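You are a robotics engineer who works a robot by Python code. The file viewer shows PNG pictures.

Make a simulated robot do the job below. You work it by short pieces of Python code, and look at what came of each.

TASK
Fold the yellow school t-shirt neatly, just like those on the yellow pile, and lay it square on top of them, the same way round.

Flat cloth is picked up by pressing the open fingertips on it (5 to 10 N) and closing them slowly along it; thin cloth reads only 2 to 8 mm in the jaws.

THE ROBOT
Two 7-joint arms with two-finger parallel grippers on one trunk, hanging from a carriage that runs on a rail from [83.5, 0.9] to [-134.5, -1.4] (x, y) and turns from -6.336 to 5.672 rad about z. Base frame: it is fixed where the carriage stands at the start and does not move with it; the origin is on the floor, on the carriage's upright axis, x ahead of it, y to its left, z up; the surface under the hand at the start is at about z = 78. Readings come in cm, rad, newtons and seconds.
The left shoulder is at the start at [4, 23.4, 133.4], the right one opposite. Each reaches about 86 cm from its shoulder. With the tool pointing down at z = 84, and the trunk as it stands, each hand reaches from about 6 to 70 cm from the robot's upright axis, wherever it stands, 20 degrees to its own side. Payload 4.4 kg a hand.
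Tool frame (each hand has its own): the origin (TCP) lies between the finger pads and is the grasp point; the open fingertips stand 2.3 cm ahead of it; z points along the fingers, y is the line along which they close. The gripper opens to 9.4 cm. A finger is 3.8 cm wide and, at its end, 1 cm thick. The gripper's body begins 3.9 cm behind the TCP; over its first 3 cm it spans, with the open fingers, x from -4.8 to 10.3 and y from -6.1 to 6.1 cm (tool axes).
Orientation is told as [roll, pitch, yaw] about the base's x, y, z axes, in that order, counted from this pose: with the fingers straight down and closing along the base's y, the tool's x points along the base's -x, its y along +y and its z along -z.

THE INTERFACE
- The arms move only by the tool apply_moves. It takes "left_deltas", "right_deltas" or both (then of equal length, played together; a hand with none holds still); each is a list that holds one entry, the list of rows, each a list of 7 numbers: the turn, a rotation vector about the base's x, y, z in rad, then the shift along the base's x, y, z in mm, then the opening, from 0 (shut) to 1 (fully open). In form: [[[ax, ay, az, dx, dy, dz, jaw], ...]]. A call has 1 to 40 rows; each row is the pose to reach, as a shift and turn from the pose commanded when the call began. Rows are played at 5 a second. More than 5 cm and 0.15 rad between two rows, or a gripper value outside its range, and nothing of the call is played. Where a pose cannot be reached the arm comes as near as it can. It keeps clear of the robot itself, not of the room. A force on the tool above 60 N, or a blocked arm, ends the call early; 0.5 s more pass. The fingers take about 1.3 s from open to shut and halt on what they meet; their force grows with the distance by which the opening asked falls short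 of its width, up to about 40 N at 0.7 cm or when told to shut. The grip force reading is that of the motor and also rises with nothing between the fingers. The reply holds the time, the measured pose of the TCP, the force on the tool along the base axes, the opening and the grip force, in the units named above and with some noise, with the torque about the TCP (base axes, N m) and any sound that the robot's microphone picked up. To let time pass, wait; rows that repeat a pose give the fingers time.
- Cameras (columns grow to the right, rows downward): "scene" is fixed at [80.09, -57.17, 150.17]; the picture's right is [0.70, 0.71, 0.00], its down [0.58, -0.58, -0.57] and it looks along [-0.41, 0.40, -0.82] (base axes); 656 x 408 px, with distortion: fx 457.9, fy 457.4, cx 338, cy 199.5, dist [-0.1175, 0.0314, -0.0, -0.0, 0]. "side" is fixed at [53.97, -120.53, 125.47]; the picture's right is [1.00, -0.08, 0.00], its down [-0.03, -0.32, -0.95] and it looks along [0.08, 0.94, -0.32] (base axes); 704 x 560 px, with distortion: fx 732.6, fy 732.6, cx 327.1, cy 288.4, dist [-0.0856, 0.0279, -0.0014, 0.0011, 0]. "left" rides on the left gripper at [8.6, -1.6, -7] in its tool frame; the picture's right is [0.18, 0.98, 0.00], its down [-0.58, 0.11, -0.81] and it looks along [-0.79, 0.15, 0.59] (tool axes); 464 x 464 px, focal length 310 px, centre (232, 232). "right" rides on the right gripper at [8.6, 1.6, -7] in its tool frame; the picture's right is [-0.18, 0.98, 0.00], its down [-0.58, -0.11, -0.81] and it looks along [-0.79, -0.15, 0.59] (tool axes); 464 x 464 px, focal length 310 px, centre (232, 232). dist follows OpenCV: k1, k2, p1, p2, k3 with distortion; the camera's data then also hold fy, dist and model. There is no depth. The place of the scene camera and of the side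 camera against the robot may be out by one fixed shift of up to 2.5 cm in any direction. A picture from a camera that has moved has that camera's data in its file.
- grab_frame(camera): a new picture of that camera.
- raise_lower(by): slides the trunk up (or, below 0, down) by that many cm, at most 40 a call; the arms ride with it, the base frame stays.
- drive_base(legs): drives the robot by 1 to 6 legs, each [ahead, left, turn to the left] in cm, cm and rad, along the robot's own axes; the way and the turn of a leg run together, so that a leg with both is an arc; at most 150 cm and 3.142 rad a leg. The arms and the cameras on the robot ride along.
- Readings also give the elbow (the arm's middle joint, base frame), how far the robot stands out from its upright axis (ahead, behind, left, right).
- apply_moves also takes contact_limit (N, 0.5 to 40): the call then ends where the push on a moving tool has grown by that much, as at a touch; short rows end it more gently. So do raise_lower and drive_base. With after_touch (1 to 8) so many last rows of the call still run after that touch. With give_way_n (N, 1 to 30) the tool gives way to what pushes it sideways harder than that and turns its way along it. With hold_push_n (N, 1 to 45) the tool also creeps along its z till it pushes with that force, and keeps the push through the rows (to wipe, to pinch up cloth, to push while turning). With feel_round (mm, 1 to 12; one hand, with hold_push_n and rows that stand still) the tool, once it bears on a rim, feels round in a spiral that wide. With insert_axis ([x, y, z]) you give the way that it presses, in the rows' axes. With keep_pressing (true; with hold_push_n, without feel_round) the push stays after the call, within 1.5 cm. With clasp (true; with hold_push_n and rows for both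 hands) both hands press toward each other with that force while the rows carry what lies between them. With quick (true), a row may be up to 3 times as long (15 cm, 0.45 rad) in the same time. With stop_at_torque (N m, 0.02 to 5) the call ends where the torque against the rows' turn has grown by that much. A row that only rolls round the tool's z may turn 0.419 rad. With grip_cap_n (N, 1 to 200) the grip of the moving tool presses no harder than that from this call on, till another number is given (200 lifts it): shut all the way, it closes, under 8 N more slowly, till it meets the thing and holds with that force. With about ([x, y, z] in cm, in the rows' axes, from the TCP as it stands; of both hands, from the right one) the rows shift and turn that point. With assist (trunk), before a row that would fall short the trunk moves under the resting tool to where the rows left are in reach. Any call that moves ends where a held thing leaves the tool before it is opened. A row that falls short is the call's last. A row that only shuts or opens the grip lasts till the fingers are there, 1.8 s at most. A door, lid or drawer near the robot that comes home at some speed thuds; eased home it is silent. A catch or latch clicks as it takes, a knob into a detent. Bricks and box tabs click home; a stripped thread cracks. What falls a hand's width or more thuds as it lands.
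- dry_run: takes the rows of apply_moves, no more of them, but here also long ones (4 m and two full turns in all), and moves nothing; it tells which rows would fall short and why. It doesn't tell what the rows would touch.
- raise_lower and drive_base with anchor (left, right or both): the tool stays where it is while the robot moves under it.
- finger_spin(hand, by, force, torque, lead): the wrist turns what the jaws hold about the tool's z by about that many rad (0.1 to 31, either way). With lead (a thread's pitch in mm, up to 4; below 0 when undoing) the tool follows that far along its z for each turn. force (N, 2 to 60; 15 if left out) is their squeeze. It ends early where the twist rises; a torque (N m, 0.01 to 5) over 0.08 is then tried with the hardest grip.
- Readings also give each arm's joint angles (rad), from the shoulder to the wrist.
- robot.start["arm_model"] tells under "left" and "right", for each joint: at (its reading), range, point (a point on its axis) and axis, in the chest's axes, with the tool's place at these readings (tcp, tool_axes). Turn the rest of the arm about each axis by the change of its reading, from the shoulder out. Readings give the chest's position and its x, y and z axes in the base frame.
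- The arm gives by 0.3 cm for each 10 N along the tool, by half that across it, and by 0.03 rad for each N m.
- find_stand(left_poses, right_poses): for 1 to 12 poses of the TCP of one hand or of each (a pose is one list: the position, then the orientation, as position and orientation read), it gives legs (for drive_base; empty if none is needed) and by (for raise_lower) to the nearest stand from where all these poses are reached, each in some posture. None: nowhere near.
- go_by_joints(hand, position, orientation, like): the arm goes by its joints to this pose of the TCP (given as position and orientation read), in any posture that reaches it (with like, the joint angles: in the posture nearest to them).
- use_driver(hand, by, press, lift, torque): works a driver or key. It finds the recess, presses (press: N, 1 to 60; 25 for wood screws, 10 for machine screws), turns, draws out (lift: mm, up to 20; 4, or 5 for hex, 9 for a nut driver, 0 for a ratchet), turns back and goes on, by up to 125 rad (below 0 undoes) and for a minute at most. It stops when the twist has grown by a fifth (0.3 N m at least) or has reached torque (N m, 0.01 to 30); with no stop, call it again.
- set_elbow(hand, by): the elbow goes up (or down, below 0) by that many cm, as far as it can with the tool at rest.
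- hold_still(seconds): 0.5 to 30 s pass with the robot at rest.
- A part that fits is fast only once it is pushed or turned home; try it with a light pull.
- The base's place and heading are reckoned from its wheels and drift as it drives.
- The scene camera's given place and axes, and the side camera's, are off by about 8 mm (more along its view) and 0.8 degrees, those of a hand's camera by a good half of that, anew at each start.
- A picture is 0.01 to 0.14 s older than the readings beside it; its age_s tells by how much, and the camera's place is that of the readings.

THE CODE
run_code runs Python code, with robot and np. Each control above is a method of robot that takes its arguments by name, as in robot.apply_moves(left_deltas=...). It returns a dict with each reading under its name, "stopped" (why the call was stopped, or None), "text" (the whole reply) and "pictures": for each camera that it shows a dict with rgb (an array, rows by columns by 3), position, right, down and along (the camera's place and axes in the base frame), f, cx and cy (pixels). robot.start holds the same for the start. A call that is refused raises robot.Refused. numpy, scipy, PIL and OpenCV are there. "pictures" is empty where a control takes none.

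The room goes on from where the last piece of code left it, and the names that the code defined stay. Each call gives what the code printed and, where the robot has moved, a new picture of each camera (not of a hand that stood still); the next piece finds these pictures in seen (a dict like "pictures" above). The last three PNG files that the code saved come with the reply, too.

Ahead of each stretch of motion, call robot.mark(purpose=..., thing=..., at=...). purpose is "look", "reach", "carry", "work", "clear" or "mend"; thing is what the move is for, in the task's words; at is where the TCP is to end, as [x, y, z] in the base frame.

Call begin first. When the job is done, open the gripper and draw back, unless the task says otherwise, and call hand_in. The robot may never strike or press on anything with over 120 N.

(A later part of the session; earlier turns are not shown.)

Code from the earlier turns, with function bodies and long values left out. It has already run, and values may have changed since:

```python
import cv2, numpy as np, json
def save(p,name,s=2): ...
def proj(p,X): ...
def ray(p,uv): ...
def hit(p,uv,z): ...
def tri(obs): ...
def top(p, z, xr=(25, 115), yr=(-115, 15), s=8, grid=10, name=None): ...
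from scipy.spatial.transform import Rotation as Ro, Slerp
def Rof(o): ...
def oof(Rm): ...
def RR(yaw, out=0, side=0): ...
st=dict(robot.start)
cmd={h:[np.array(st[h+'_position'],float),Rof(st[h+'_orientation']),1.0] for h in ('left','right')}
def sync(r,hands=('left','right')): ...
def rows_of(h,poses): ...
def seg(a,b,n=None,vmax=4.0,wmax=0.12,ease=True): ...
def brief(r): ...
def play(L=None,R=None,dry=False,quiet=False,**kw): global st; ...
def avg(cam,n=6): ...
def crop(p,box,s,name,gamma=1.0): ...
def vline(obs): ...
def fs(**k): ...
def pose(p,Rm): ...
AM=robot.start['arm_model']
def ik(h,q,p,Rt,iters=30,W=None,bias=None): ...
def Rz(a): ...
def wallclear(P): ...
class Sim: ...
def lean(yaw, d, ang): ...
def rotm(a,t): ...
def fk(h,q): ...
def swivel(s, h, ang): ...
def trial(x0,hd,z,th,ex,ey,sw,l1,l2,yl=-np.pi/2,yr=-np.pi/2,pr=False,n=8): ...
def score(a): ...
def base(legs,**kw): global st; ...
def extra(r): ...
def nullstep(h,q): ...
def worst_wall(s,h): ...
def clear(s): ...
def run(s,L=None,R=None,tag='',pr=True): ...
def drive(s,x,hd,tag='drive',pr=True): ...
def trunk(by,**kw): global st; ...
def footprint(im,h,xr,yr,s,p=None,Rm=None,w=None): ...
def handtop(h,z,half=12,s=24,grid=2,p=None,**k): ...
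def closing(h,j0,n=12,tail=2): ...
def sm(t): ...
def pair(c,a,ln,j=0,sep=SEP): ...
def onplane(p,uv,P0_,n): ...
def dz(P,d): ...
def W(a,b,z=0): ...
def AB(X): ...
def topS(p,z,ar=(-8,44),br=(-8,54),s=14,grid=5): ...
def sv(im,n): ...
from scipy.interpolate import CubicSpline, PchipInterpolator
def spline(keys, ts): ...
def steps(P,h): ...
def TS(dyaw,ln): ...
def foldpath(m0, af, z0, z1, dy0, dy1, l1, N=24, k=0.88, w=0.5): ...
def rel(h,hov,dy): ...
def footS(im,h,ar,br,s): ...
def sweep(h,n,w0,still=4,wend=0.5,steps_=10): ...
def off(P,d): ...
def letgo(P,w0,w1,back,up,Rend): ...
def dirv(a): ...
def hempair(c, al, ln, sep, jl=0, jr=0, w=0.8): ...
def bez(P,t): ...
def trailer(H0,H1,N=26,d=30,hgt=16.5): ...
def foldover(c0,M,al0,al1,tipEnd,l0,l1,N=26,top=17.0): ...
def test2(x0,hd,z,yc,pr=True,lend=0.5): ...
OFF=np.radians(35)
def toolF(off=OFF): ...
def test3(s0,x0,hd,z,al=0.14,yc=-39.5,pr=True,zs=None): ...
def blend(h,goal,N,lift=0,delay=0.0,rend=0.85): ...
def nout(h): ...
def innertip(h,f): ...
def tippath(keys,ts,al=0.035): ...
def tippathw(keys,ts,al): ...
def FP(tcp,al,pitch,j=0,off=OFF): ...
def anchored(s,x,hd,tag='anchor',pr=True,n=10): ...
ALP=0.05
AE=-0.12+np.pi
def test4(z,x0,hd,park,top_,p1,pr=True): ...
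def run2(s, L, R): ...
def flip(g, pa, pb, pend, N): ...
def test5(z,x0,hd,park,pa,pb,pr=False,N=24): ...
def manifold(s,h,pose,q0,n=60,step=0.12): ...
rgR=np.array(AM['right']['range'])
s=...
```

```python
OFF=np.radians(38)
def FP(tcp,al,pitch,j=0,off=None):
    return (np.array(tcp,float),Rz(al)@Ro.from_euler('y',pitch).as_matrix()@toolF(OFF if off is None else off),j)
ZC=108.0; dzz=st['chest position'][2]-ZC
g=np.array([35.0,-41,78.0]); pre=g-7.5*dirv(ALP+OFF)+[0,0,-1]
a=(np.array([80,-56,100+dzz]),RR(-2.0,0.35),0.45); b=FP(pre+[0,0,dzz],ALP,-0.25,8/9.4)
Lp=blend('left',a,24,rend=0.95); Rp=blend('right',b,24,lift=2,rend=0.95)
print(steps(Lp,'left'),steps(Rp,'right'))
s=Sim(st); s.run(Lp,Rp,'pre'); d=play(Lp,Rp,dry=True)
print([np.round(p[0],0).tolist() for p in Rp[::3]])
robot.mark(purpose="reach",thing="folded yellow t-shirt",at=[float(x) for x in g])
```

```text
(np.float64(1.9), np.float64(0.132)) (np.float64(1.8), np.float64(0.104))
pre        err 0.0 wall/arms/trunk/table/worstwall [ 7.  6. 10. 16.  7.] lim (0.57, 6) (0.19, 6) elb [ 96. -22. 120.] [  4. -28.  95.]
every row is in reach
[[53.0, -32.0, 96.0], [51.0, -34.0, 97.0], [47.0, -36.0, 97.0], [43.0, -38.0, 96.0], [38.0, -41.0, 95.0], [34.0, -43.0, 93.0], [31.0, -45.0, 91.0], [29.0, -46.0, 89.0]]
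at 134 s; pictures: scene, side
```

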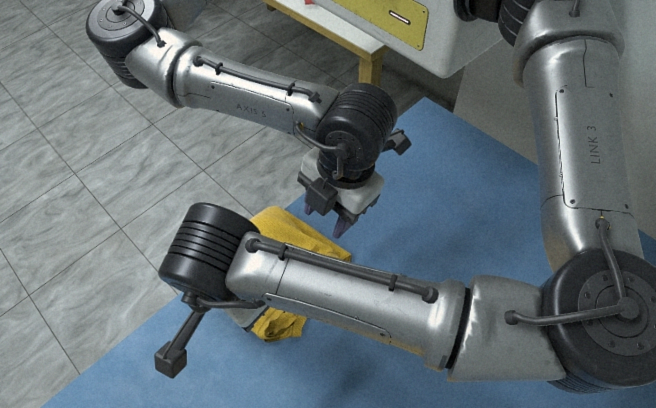

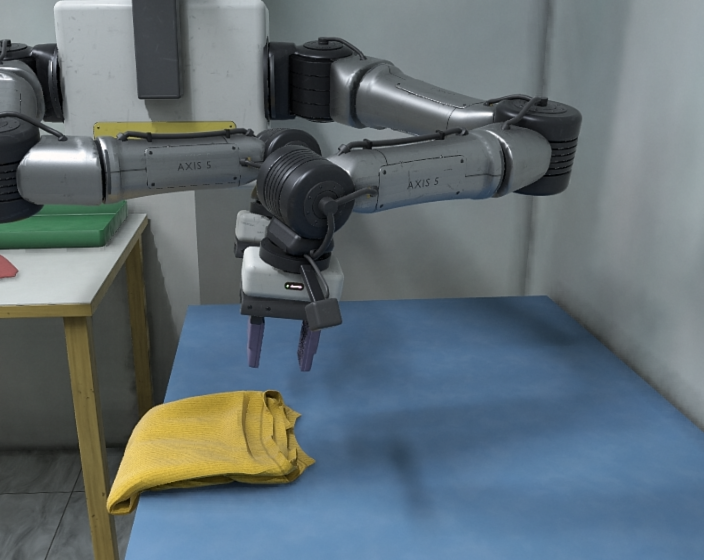

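```python
r=play(Lp,Rp); extra(r)
if not r['stopped']:
    r=trunk(-dzz)
R9=avg('right',3); S9=avg('side',3); C9=avg('scene',3)
sv(cv2.resize(np.rot90(R9['rgb'],1).copy(),None,fx=2,fy=2,interpolation=cv2.INTER_CUBIC),'z1.png')
sv(top(C9,79.8,(22,66),(-58,-24),s=18,grid=5),'z2.png'); crop(S9,(0,360,340,560),4,'z3.png',0.8)
```

```text
t 139.5 stopped None
left [80.01, -56.02, 111.55] [0.0, -0.346, -2.004] F [1.5, 0.2, -1.0] w 4.23 g 0.1 elb [95.7, -22.0, 120.0]
right [29.3, -45.96, 88.5] [1.765, -0.15, -0.876] F [4.4, -3.6, -0.4] w 7.78 g 0.1 elb [4.4, -27.7, 93.9]
  ! stops so far: 1
t 141.6 stopped None
left [80.0, -56.03, 100.09] [0.0, -0.347, -2.005] F [0.7, -0.1, -1.8] w 4.23 g 0.1 elb [95.7, -22.0, 108.6]
right [29.24, -46.04, 77.01] [1.763, -0.15, -0.876] F [3.4, -0.8, -2.4] w 7.78 g 0.1 elb [4.2, -27.9, 82.7]
[39.22, 0.39, 108.15]
  ! stops so far: 1
at 142 s; pictures: scene, right, left, side, z1.png, z2.png, z3.png
```

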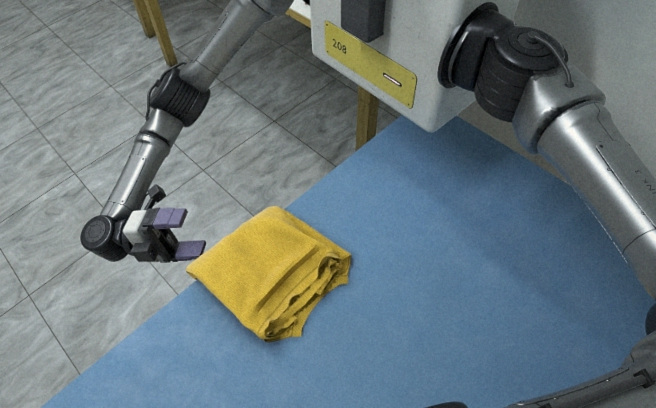

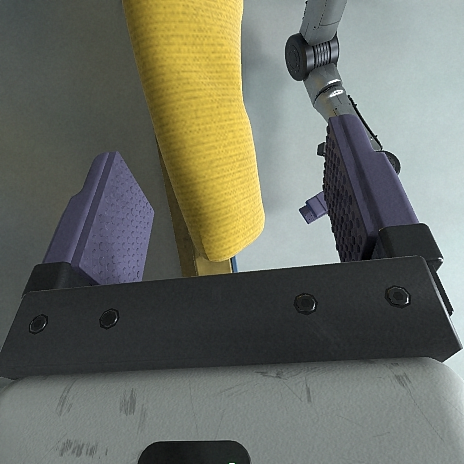

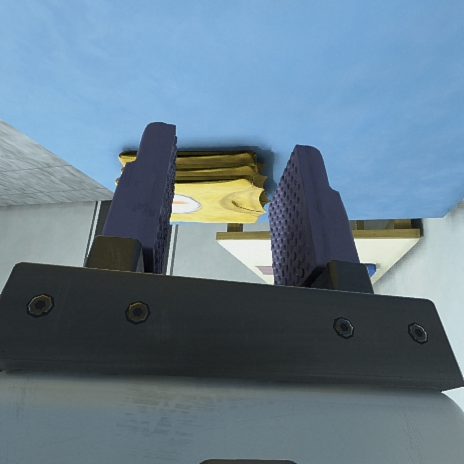

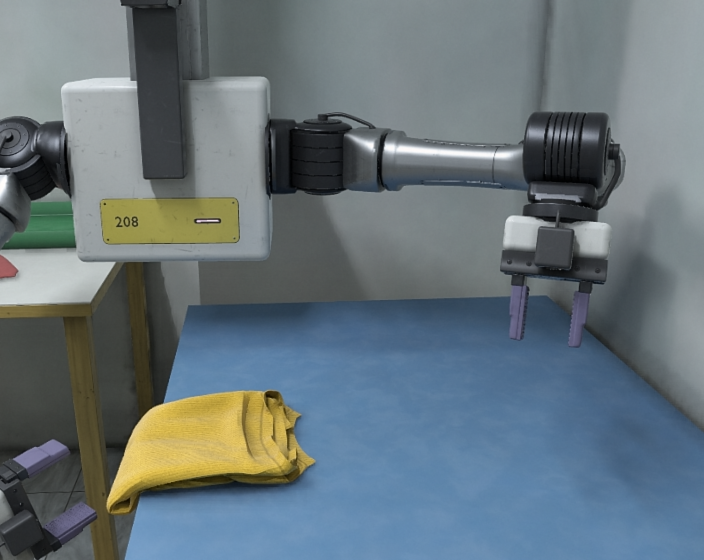

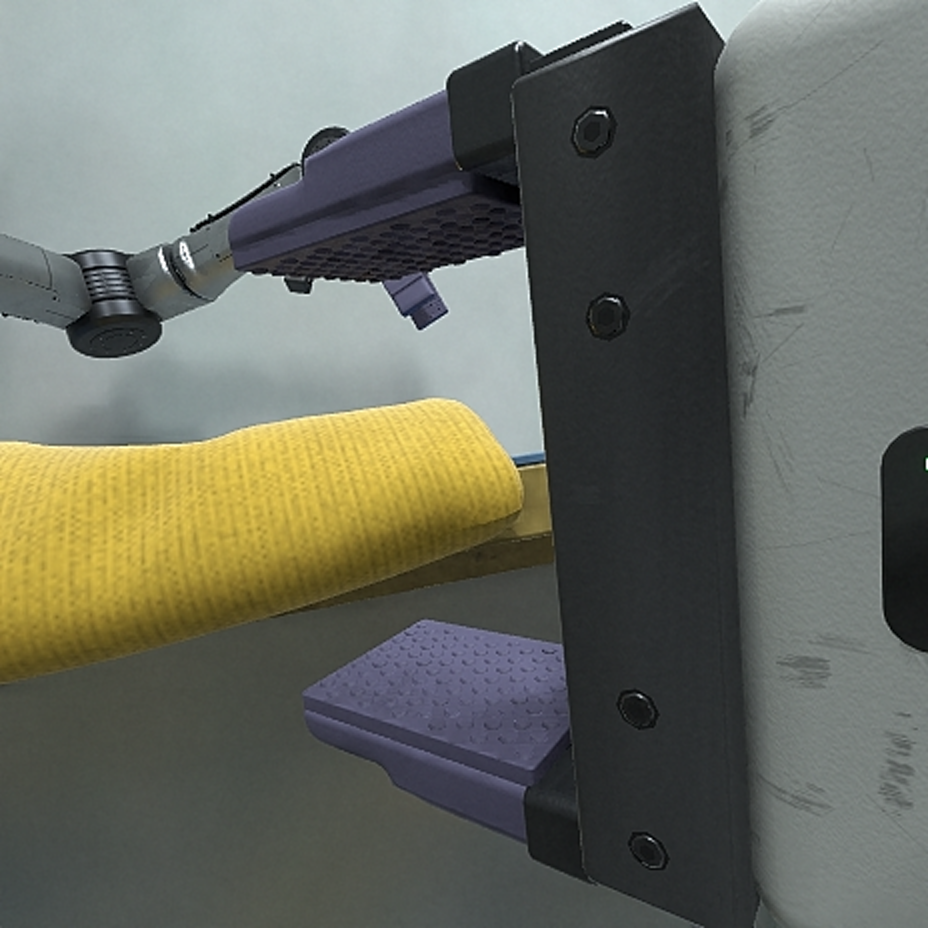

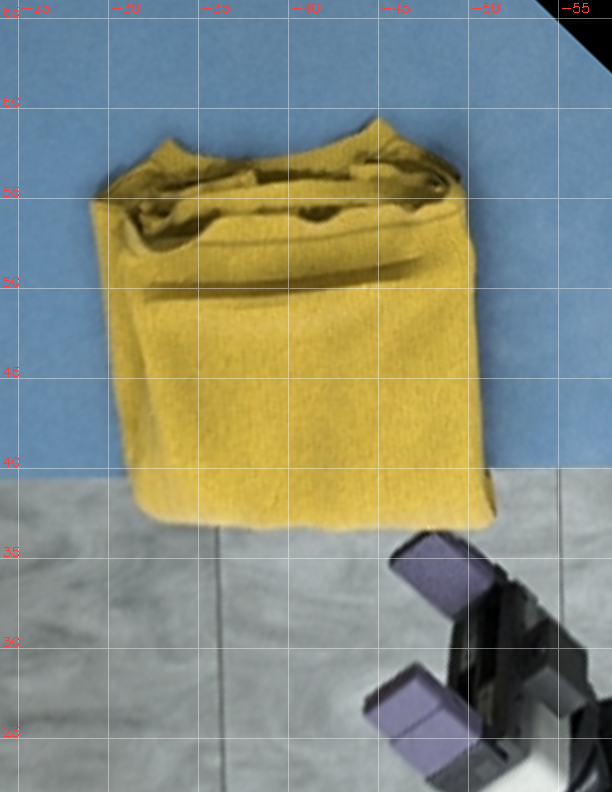

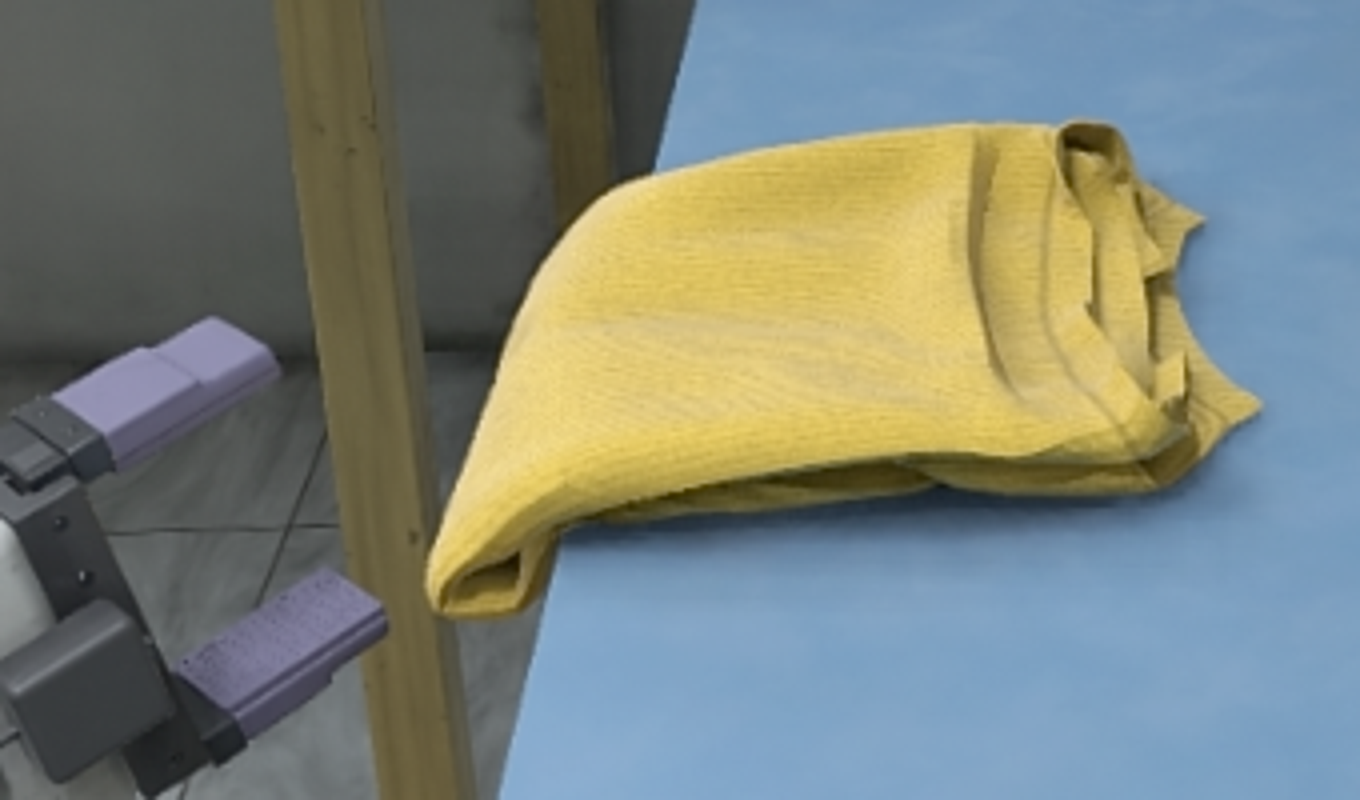

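```python
im=R9['rgb'].astype(float); hsv=cv2.cvtColor(R9['rgb'],cv2.COLOR_RGB2HSV)
def unrot(X,Y): return (463.5-Y/2,X/2)   # from the enlarged, turned picture
for X,Y in ((5,683),(100,660),(200,636),(300,605),(400,570),(500,522)):
    print('bottom',[onplane(R9,unrot(X,Y),np.array([xx,0,0.]),np.array([1.,0,0])).round(1).tolist() for xx in (36,37.5)])
for X,Y in ((5,441),(180,441),(300,418),(440,398)):
    print('top',[onplane(R9,unrot(X,Y),np.array([xx,0,0.]),np.array([1.,0,0])).round(1).tolist() for xx in (39,42)])
for nm,(X,Y) in (('table top edge',(535,464)),('table lower edge',(540,533)),('apron low',(540,567))):
    print(nm,onplane(R9,unrot(X,Y),np.array([39.1,0,0.]),np.array([1.,0,0])).round(1))
# side camera against the robot: fingertip corners
p=np.array(st['right_position']); Rm=Rof(st['right_orientation']); w=st['right_width']
for sy in (1,-1):
    for sx in (1,-1):
        X=p+Rm@[sx*1.9,sy*w/2,2.3]; print(sy,sx,X.round(1),(proj(S9,X)-[0,360]).round(1)*4,proj(C9,X).round(1))
crop(C9,(140,190,220,280),12,'z1.png',0.7)
```

```text
bottom [[36.0, -35.7, 74.0], [37.5, -35.0, 73.8]]
bottom [[36.0, -37.9, 74.1], [37.5, -37.3, 73.9]]
bottom [[36.0, -40.3, 74.2], [37.5, -39.9, 74.0]]
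bottom [[36.0, -42.8, 74.5], [37.5, -42.7, 74.4]]
bottom [[36.0, -45.7, 74.9], [37.5, -45.8, 74.8]]
bottom [[36.0, -48.7, 75.7], [37.5, -49.1, 75.7]]
top [[39.0, -35.0, 80.6], [42.0, -33.6, 81.3]]
top [[39.0, -39.8, 79.9], [42.0, -39.2, 80.5]]
top [[39.0, -43.5, 80.2], [42.0, -43.4, 80.8]]
top [[39.0, -48.2, 80.2], [42.0, -48.8, 80.8]]
table top edge [ 39.1 -51.2  77.5]
table lower edge [ 39.1 -50.9  75.1]
apron low [ 39.1 -50.7  73.9]
1 1 [ 28.8 -43.1  80.9] [246.4 327.6] [195.5 209.3]
1 -1 [ 31.2 -46.   81.5] [302.8 359.6] [189.1 225. ]
-1 1 [ 30.7 -43.1  73.4] [340.4 540.4] [211.  236.2]
-1 -1 [ 33.1 -45.9  74. ] [398. 578.] [205.5 251.6]
at 142 s; pictures: z1.png
```

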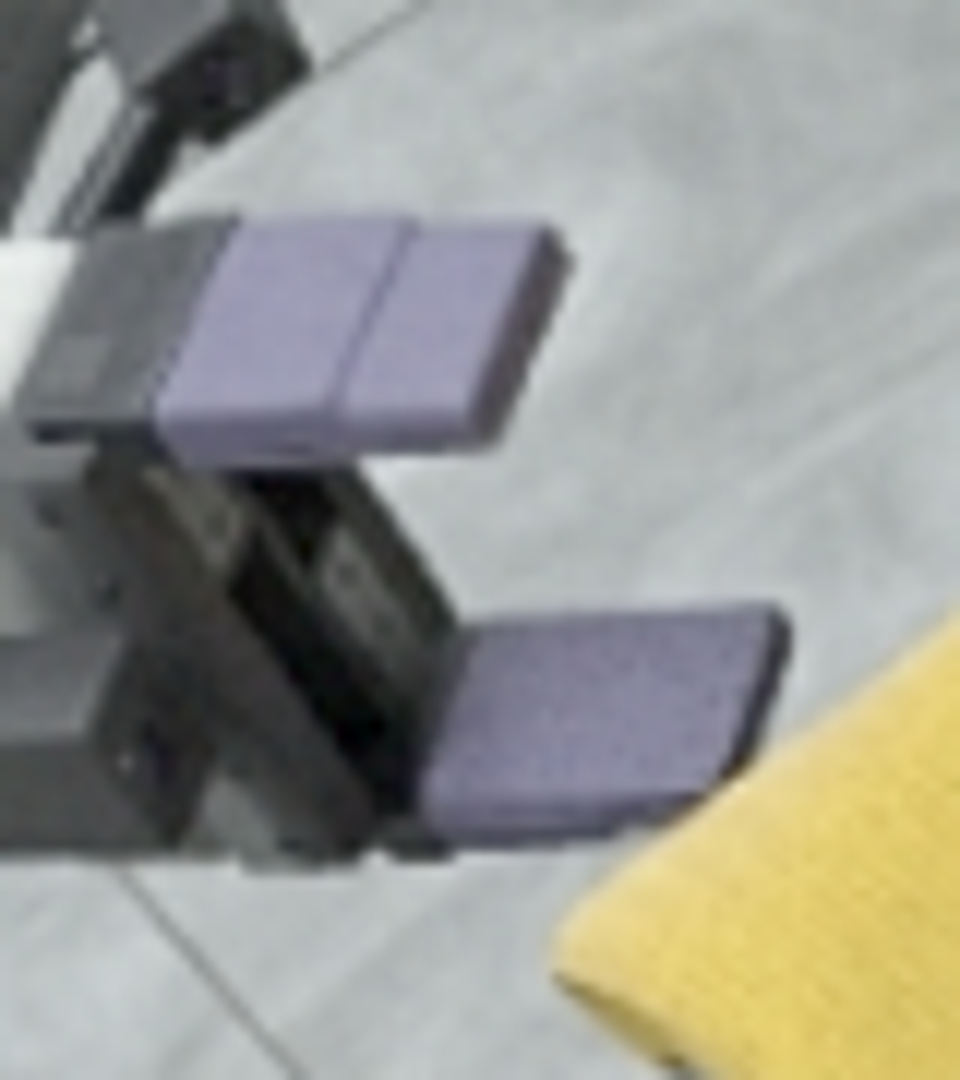

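```python
def lowtip(P,pitch,w,al=ALP):
    Rm=FP([0,0,0],al,pitch)[1]; return (np.array(P,float)-Rm@[0,-w/2,2.3],Rm,0 if w<1.25 else w/9.4)
def lowpath(keys,ts):
    f_=PchipInterpolator(ts,np.array(keys,float)); return [lowtip(f_(t)[:3],f_(t)[3],f_(t)[4]) for t in range(1,ts[-1]+1)]
P0_=cmd['right'][0]+cmd['right'][1]@[0,-7.78/2,2.3]; print(P0_)
KK=[list(P0_)+[-0.25,7.78],[33.6,-42.6,72.9,-0.35,7.78],[37.2,-39.2,73.0,-0.35,7.78],[37.2,-39.2,74.3,-0.35,7.78],[36.5,-39.2,75.8,-0.27,7.78],[35.8,-39.2,77.2,-0.15,7.78],[35.7,-39.2,78.2,-0.05,7.78]]
Rp=lowpath(KK,[0,3,8,11,14,17,20]); print(steps(Rp,'right'))
s=Sim(st); s.run(None,Rp,'scoop'); d=play(None,Rp,dry=True)
if 'every row' in d['text']:
    r=play(None,Rp,contact_limit=12); extra(r)
    R9=avg('right',2); S9=avg('side',3); C9=avg('scene',3)
    sv(cv2.resize(np.rot90(R9['rgb'],1).copy(),None,fx=2,fy=2,interpolation=cv2.INTER_CUBIC),'z1.png')
    crop(C9,(150,170,370,360),5,'z2.png',0.8); crop(S9,(0,340,340,540),4,'z3.png',0.8)
```

```text
[ 31.86839494 -44.50674684  73.6689261 ]
(np.float64(1.3), np.float64(0.053))
scoop      err 0.0 wall/arms/trunk/table/worstwall [ 7. 34. 11. 10.  7.] lim (9, 0) (0.16, 6) elb [ 96. -22. 109.] [  0. -27.  84.]
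every row is in reach
t 147.7 stopped None
left [79.97, -56.02, 100.01] [0.0, -0.346, -2.005] F [0.3, -1.5, -2.0] w 4.23 g 0.1 elb [95.7, -22.0, 108.6]
right [33.75, -40.61, 81.93] [1.614, -0.031, -0.857] F [4.8, -2.6, -1.7] w 7.78 g 0.1 elb [0.5, -26.2, 83.0]
  ! stops so far: 1
at 148 s; pictures: scene, right, side, z1.png, z2.png, z3.png
```

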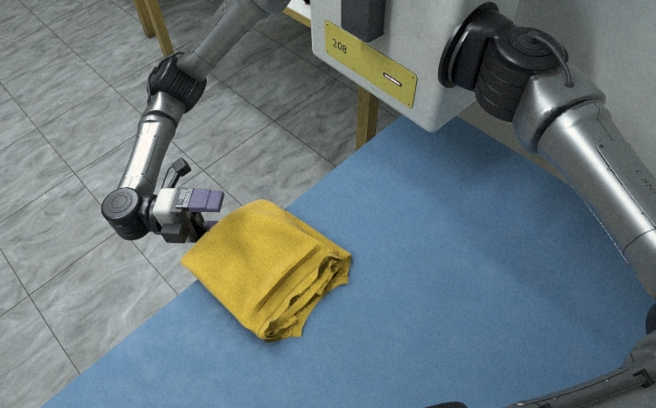

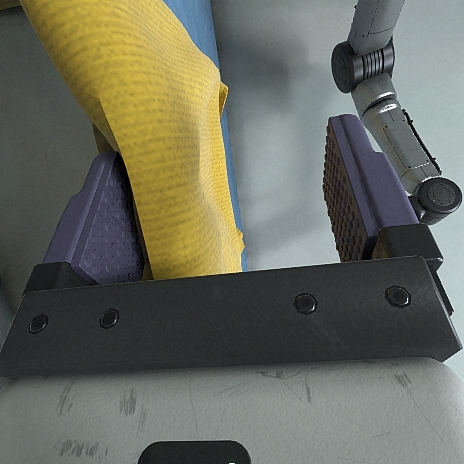

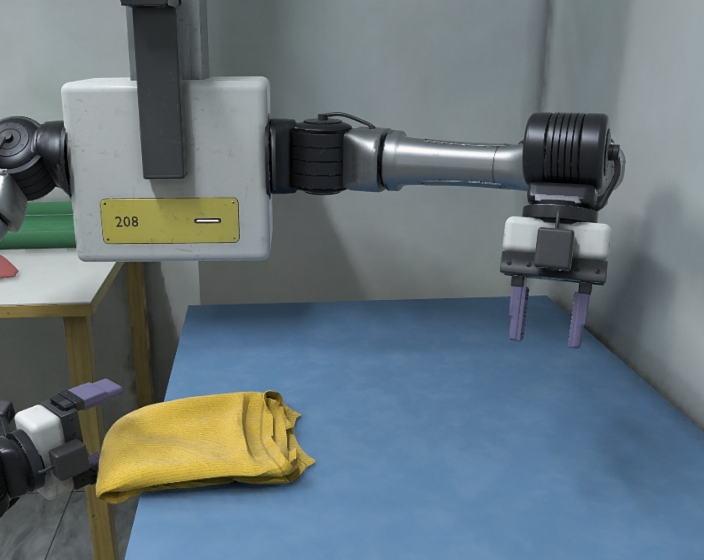

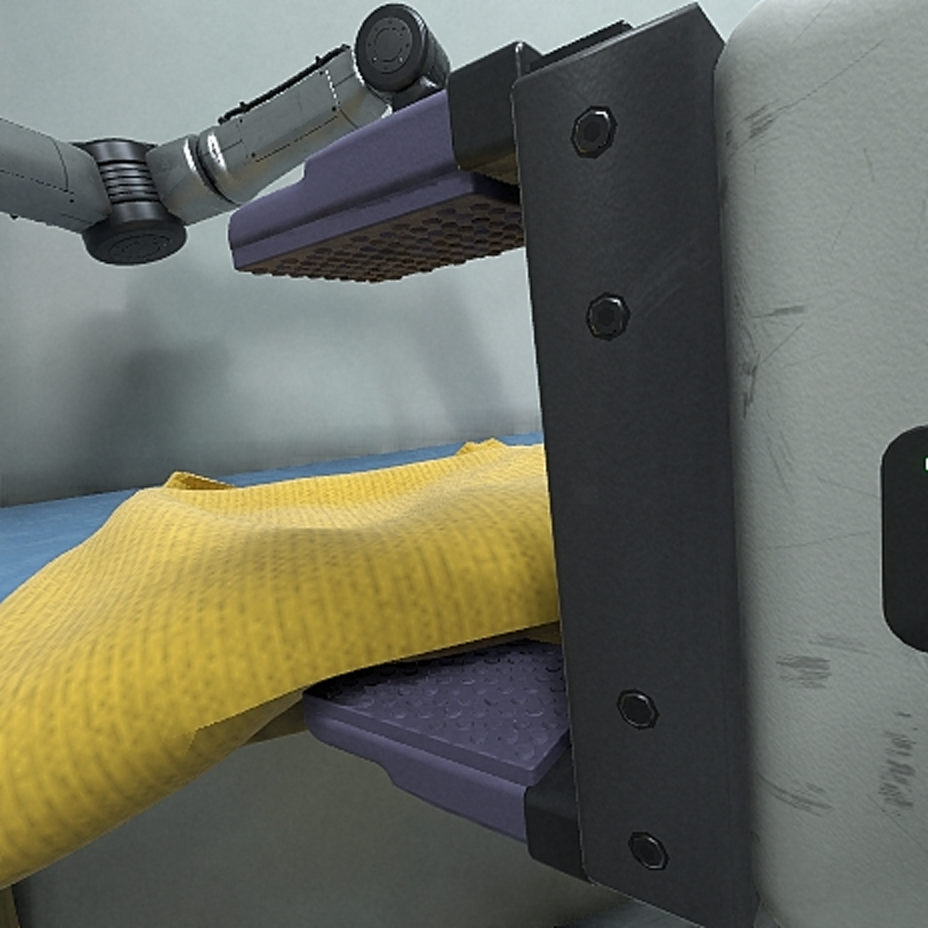

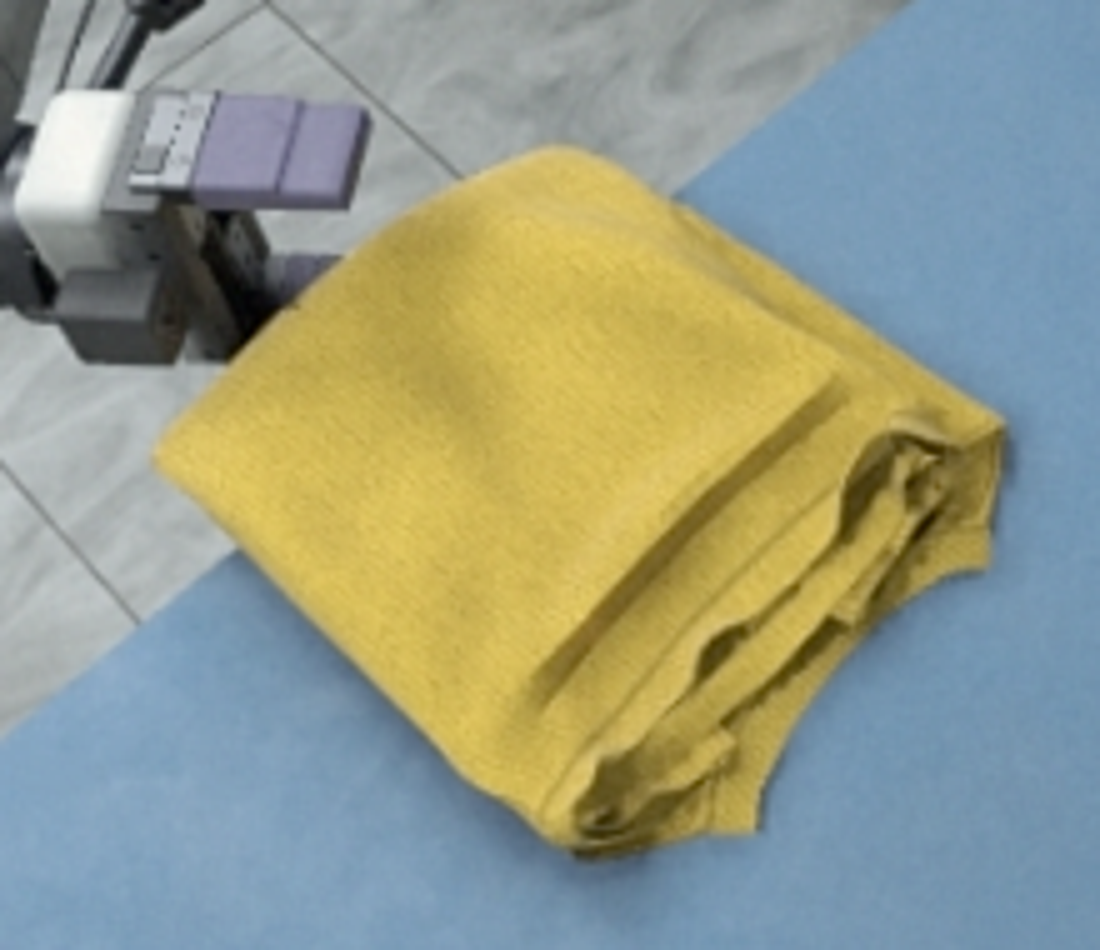

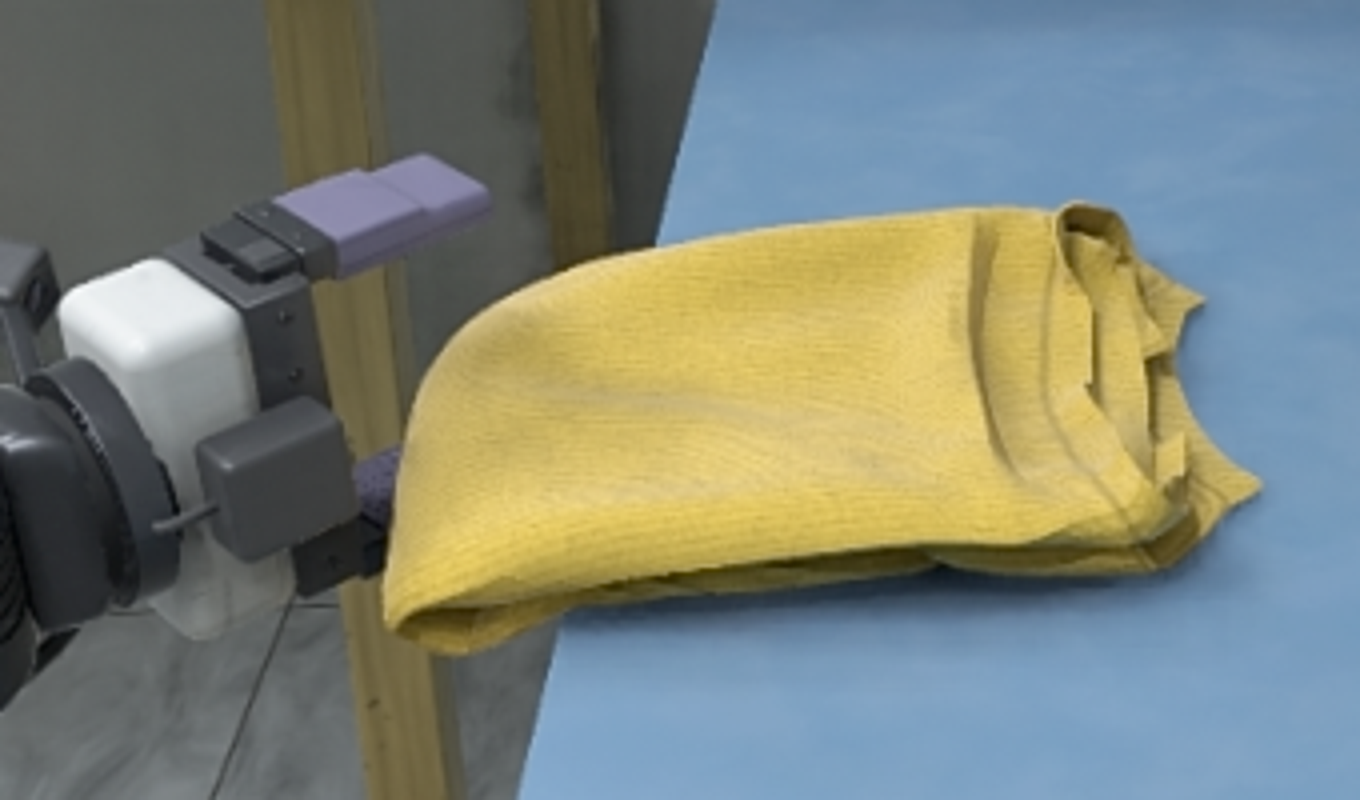

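```python
Rp=lowpath([KK[-1],[37.2,-39.2,78.2,0,7.78],[37.2,-39.2,78.3,0,2.0]],[0,4,11])
e=lowtip([37.2,-39.2,78.3],0,1.0); Rp+=[e,e]
d=play(None,Rp,dry=True)
r=play(None,Rp); extra(r)
R9=avg('right',2); S9=avg('side',3); C9=avg('scene',3)
sv(cv2.resize(np.rot90(R9['rgb'],1).copy(),None,fx=2,fy=2,interpolation=cv2.INTER_CUBIC),'z1.png')
sv(top(C9,79.3,(22,66),(-58,-24),s=18,grid=5),'z2.png'); crop(S9,(0,340,340,540),4,'z3.png',0.8)
```

```text
every row is in reach
t 150.9 stopped None
left [79.97, -56.02, 100.01] [0.0, -0.346, -2.005] F [0.3, -0.1, -2.3] w 4.23 g 0.1 elb [95.7, -22.0, 108.5]
right [35.44, -40.64, 78.69] [1.578, 0.0, -0.855] F [2.9, -0.5, 0.7] w 0.66 g 25.4 elb [2.1, -26.6, 82.5]
  ! stops so far: 1
at 152 s; pictures: scene, right, side, z1.png, z2.png, z3.png
```

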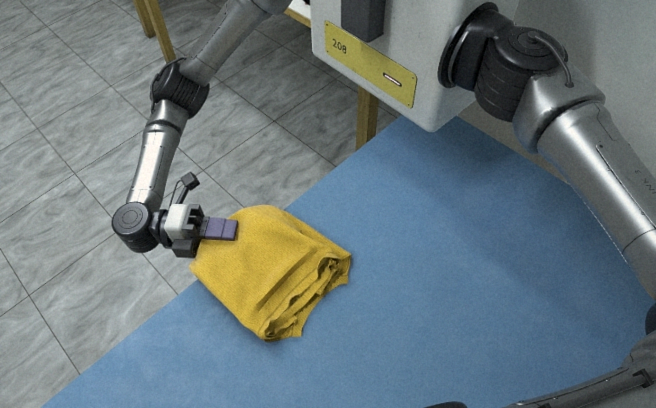

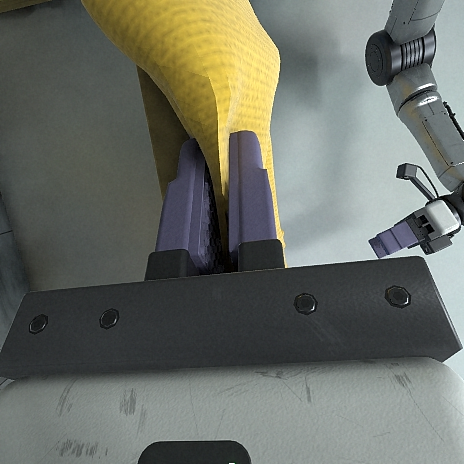

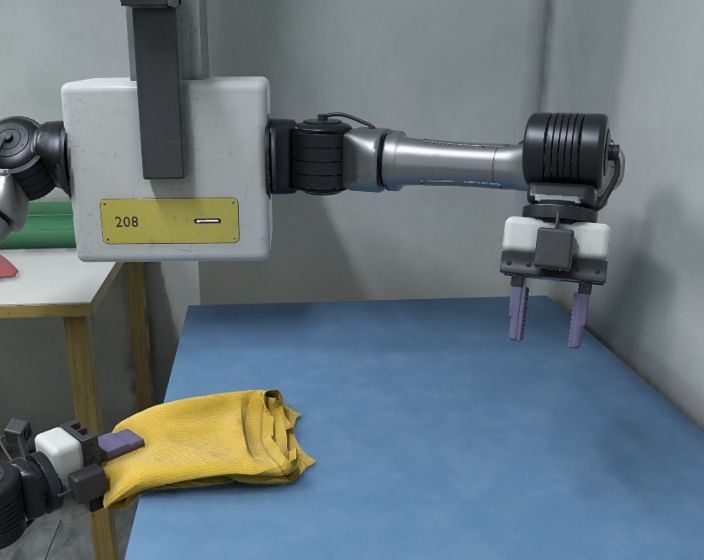

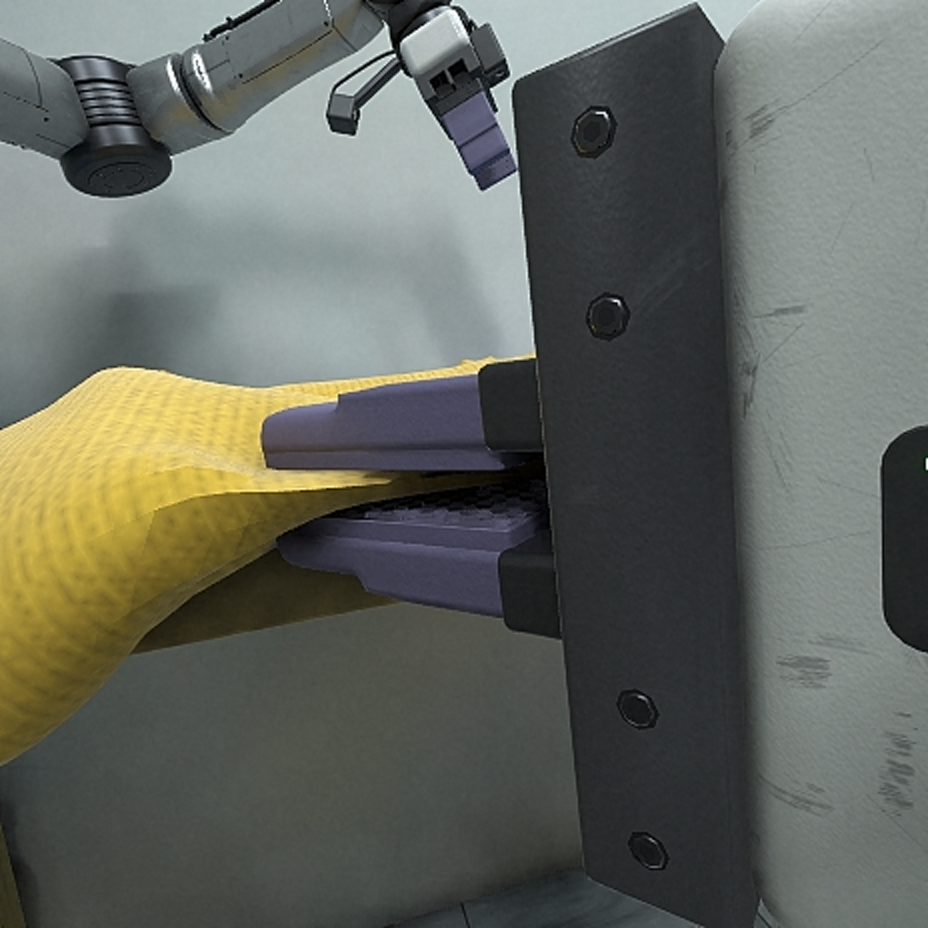

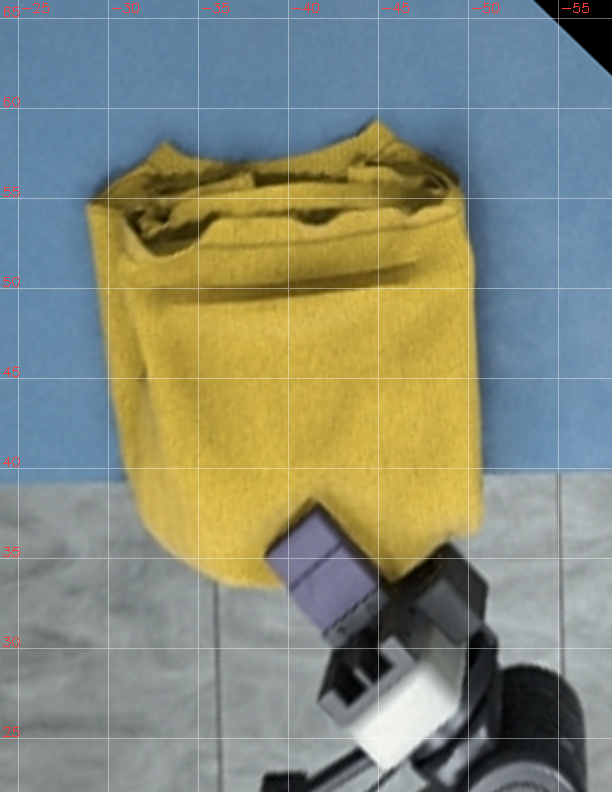

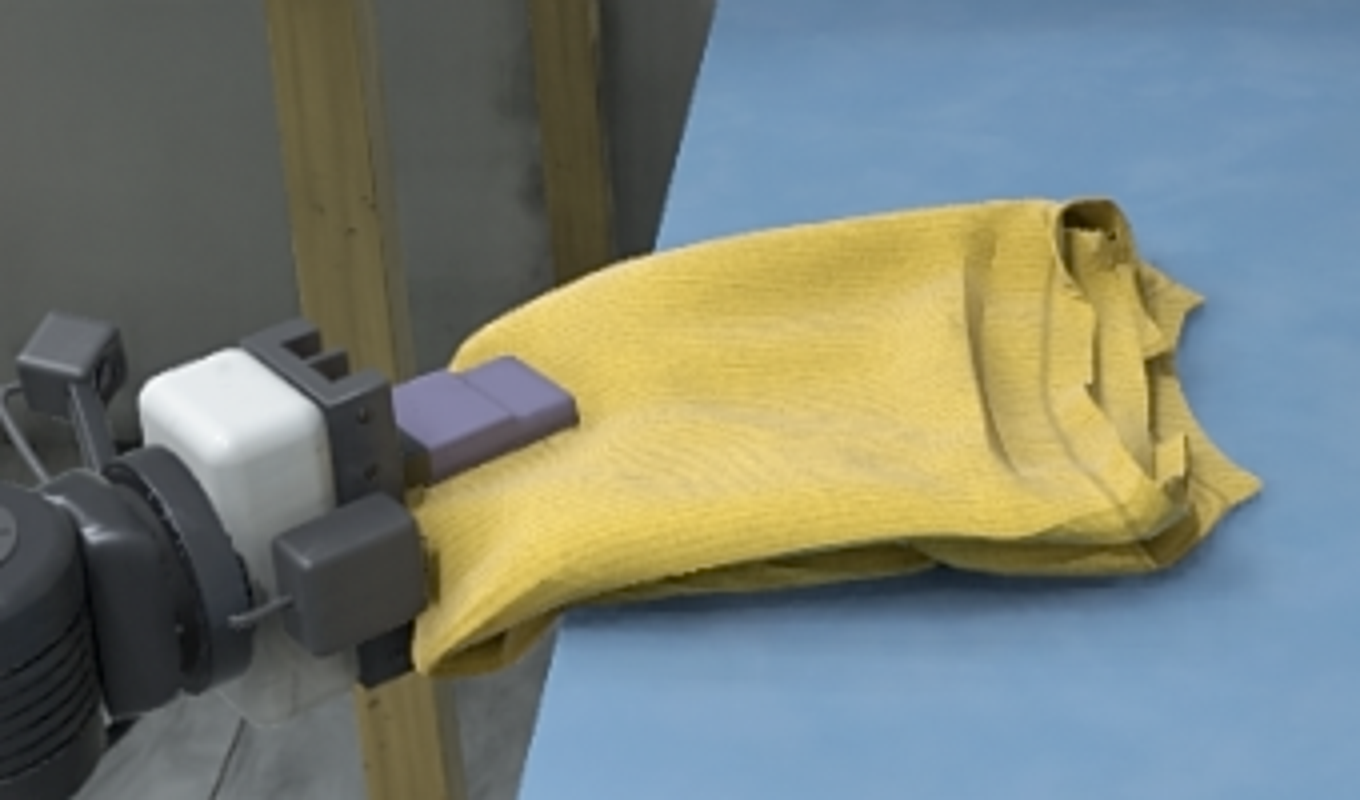

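```python
import inspect
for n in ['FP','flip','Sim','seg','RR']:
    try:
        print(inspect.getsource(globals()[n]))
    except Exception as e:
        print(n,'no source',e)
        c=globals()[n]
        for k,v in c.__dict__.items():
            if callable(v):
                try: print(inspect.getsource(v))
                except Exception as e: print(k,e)
S=avg('scene'); D=avg('side'); Rr=avg('right')
sv(S['rgb'],'s.png'); sv(D['rgb'],'d.png'); sv(Rr['rgb'],'r.png')
```

```text
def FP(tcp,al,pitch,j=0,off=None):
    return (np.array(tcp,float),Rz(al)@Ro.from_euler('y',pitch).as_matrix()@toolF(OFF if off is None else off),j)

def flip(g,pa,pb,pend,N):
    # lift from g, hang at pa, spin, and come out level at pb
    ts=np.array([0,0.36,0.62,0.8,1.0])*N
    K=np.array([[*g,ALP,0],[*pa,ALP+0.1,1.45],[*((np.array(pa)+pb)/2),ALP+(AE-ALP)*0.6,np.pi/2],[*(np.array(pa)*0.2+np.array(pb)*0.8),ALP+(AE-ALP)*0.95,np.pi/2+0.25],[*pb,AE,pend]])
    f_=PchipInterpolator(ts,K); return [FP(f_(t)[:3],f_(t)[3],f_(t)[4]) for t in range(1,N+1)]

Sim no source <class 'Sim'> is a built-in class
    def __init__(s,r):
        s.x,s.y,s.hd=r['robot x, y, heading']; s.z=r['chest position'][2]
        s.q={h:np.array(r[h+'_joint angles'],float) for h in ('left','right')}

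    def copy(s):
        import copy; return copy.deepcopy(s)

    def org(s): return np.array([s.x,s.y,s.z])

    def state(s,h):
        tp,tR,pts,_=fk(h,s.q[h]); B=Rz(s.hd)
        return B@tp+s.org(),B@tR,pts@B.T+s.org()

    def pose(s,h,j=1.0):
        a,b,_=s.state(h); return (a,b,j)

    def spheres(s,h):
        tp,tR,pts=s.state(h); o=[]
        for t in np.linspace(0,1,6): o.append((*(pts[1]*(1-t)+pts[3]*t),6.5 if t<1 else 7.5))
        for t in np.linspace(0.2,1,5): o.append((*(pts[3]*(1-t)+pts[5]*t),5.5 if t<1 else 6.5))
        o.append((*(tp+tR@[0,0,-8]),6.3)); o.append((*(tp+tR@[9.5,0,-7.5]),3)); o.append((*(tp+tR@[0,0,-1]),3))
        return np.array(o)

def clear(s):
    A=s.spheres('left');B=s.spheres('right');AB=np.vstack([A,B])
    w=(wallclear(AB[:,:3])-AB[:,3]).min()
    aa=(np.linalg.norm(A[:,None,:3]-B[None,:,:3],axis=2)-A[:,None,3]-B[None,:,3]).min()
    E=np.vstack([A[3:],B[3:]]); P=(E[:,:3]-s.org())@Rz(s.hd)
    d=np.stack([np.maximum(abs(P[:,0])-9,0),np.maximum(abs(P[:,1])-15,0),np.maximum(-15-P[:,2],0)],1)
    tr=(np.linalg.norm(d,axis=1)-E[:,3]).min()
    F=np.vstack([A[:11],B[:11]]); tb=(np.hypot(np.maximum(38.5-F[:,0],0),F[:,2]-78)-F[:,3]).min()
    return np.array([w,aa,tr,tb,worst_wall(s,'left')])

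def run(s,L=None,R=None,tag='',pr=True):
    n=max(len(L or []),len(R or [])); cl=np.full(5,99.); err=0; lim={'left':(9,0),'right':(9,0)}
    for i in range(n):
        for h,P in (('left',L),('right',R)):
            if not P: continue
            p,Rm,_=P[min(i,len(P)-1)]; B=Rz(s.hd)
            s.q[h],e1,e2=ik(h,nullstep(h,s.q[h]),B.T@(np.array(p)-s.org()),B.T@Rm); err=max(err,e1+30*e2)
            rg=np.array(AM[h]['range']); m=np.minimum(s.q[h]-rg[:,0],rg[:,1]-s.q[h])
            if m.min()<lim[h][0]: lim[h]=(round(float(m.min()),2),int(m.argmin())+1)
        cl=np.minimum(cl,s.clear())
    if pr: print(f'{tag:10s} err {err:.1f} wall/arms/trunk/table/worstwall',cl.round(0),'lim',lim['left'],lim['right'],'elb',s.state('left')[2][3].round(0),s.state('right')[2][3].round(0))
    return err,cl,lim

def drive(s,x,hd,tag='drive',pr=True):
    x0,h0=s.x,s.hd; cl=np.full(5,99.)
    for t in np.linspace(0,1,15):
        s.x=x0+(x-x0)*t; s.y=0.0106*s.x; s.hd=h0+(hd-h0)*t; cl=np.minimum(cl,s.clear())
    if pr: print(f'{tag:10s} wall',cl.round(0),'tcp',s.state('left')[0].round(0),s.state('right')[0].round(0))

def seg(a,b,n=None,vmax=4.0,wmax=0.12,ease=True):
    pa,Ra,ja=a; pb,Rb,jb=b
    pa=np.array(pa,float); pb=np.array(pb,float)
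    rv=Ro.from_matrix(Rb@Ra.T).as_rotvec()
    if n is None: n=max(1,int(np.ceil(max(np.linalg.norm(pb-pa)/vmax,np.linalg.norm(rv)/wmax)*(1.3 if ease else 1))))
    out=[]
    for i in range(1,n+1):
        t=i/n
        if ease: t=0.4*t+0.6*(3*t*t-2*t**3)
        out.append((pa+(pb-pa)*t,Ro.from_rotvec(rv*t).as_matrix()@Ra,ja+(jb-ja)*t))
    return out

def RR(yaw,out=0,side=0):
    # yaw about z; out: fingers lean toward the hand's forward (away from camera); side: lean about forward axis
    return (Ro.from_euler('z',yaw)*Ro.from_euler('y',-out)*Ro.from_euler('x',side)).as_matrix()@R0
at 152 s; pictures: s.png, d.png, r.png
```

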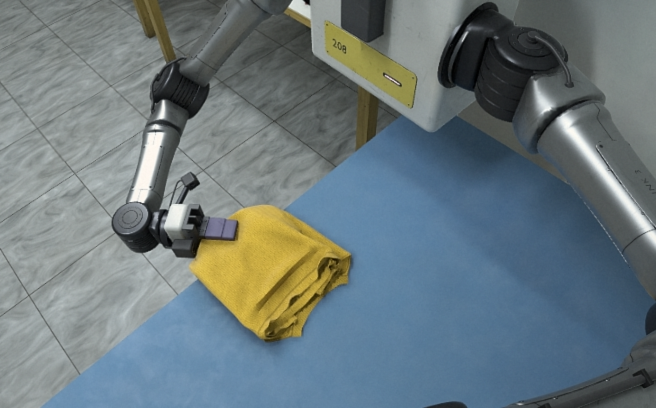

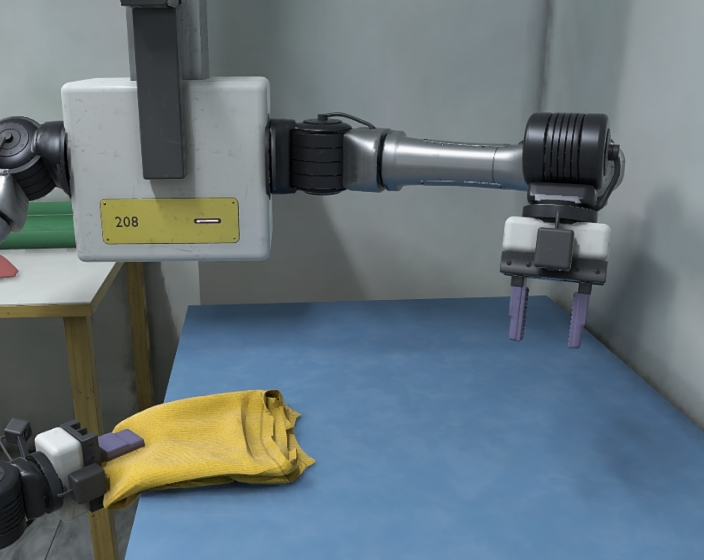

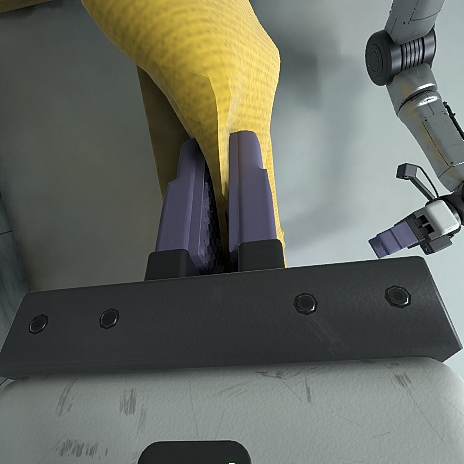

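```python
g=np.array(cmd['right'][0])
pa=np.array([46,-44,106.]); pb=np.array([50,-68,106.])
for N in (36,40):
    P=flip(g,pa,pb,np.pi-0.7,N); print(N,steps(P,'right'))
s=Sim(st)
for i,p in enumerate(P):
    o=run2(s,None,[p])
    if i%3==0 or i==len(P)-1: print(i,p[0].round(1),round(o[0],1),o[1].round(0),s.q['right'].round(2),s.state('right')[2][3].round(0))
r=play(None,P,dry=True)
```

```text
36 (np.float64(3.5), np.float64(0.233))
40 (np.float64(3.1), np.float64(0.21))
0 [ 36.5 -40.7  81.8] 0.0 [ 7. 34. 13.  9.  7.] [ 0.8   0.45 -1.1   1.52  2.34 -1.43  0.13] [  1. -28.  85.]
3 [ 39.4 -41.   90.2] 0.0 [ 7. 34. 15. 15.  7.] [ 1.1   0.43 -1.23  1.66  2.23 -1.39  0.65] [  2. -34.  93.]
6 [ 41.9 -41.6  97.4] 0.0 [ 7. 31. 15. 23.  7.] [ 1.37  0.31 -1.31  1.61  2.24 -1.53  1.  ] [  6. -38. 102.]
9 [ 44.  -42.4 102.7] 0.0 [ 7. 27. 14. 23.  7.] [ 1.56  0.17 -1.37  1.46  2.29 -1.72  1.17] [ 11. -40. 108.]
12 [ 45.5 -43.5 105.6] 0.0 [ 7. 24. 13. 23.  7.] [ 1.7   0.06 -1.46  1.3   2.34 -1.86  1.19] [ 16. -40. 113.]
15 [ 46.4 -45.  106. ] 0.0 [ 7. 22. 11. 23.  7.] [ 1.79 -0.04 -1.59  1.15  2.39 -1.94  1.02] [ 19. -39. 116.]
18 [ 47.  -48.3 106. ] 0.0 [ 7. 17.  7. 23.  7.] [ 2.07 -0.32 -2.23  0.86  2.66 -2.01  0.19] [ 29. -34. 123.]
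21 [ 47.5 -52.5 106. ] 1.2 [ 7. 14.  7. 23.  7.] [ 2.05 -0.4  -2.2   0.78  2.23 -2.01 -0.44] [ 32. -34. 122.]
24 [ 48.  -56.2 106. ] 0.0 [ 7. 12.  7. 23.  7.] [ 2.03 -0.39 -2.09  0.83  1.85 -1.84 -0.89] [ 31. -34. 122.]
27 [ 48.6 -59.5 106. ] 0.0 [ 7. 15.  8. 23.  7.] [ 2.06 -0.25 -2.02  1.08  1.62 -1.51 -1.16] [ 27. -35. 124.]
30 [ 49.1 -62.4 106. ] 0.0 [ 7. 20.  9. 23.  7.] [ 2.03 -0.11 -1.95  1.22  1.46 -1.19 -1.39] [ 22. -36. 123.]
33 [ 49.4 -64.7 106. ] 0.0 [ 7. 21. 10. 23.  7.] [ 1.98 -0.04 -1.91  1.22  1.4  -1.   -1.43] [ 19. -37. 122.]
36 [ 49.8 -66.6 106. ] 0.0 [ 7. 23. 11. 23.  7.] [ 1.91  0.02 -1.86  1.23  1.33 -0.8  -1.38] [ 17. -38. 120.]
39 [ 50. -68. 106.] 0.0 [ 7. 24. 12. 23.  7.] [ 1.83  0.09 -1.81  1.25  1.17 -0.58 -1.2 ] [ 14. -39. 117.]
right hand would fall short: row 21, 22, 23 (row 21: joint 2, 6 at its end (1 is at the shoulder); short by 1.6 cm and 0.227 rad; another posture of the arm reaches the last pose; with assist the robot looks for a place from which the rows are in reach)
at 152 s; pictures: scene, side
```

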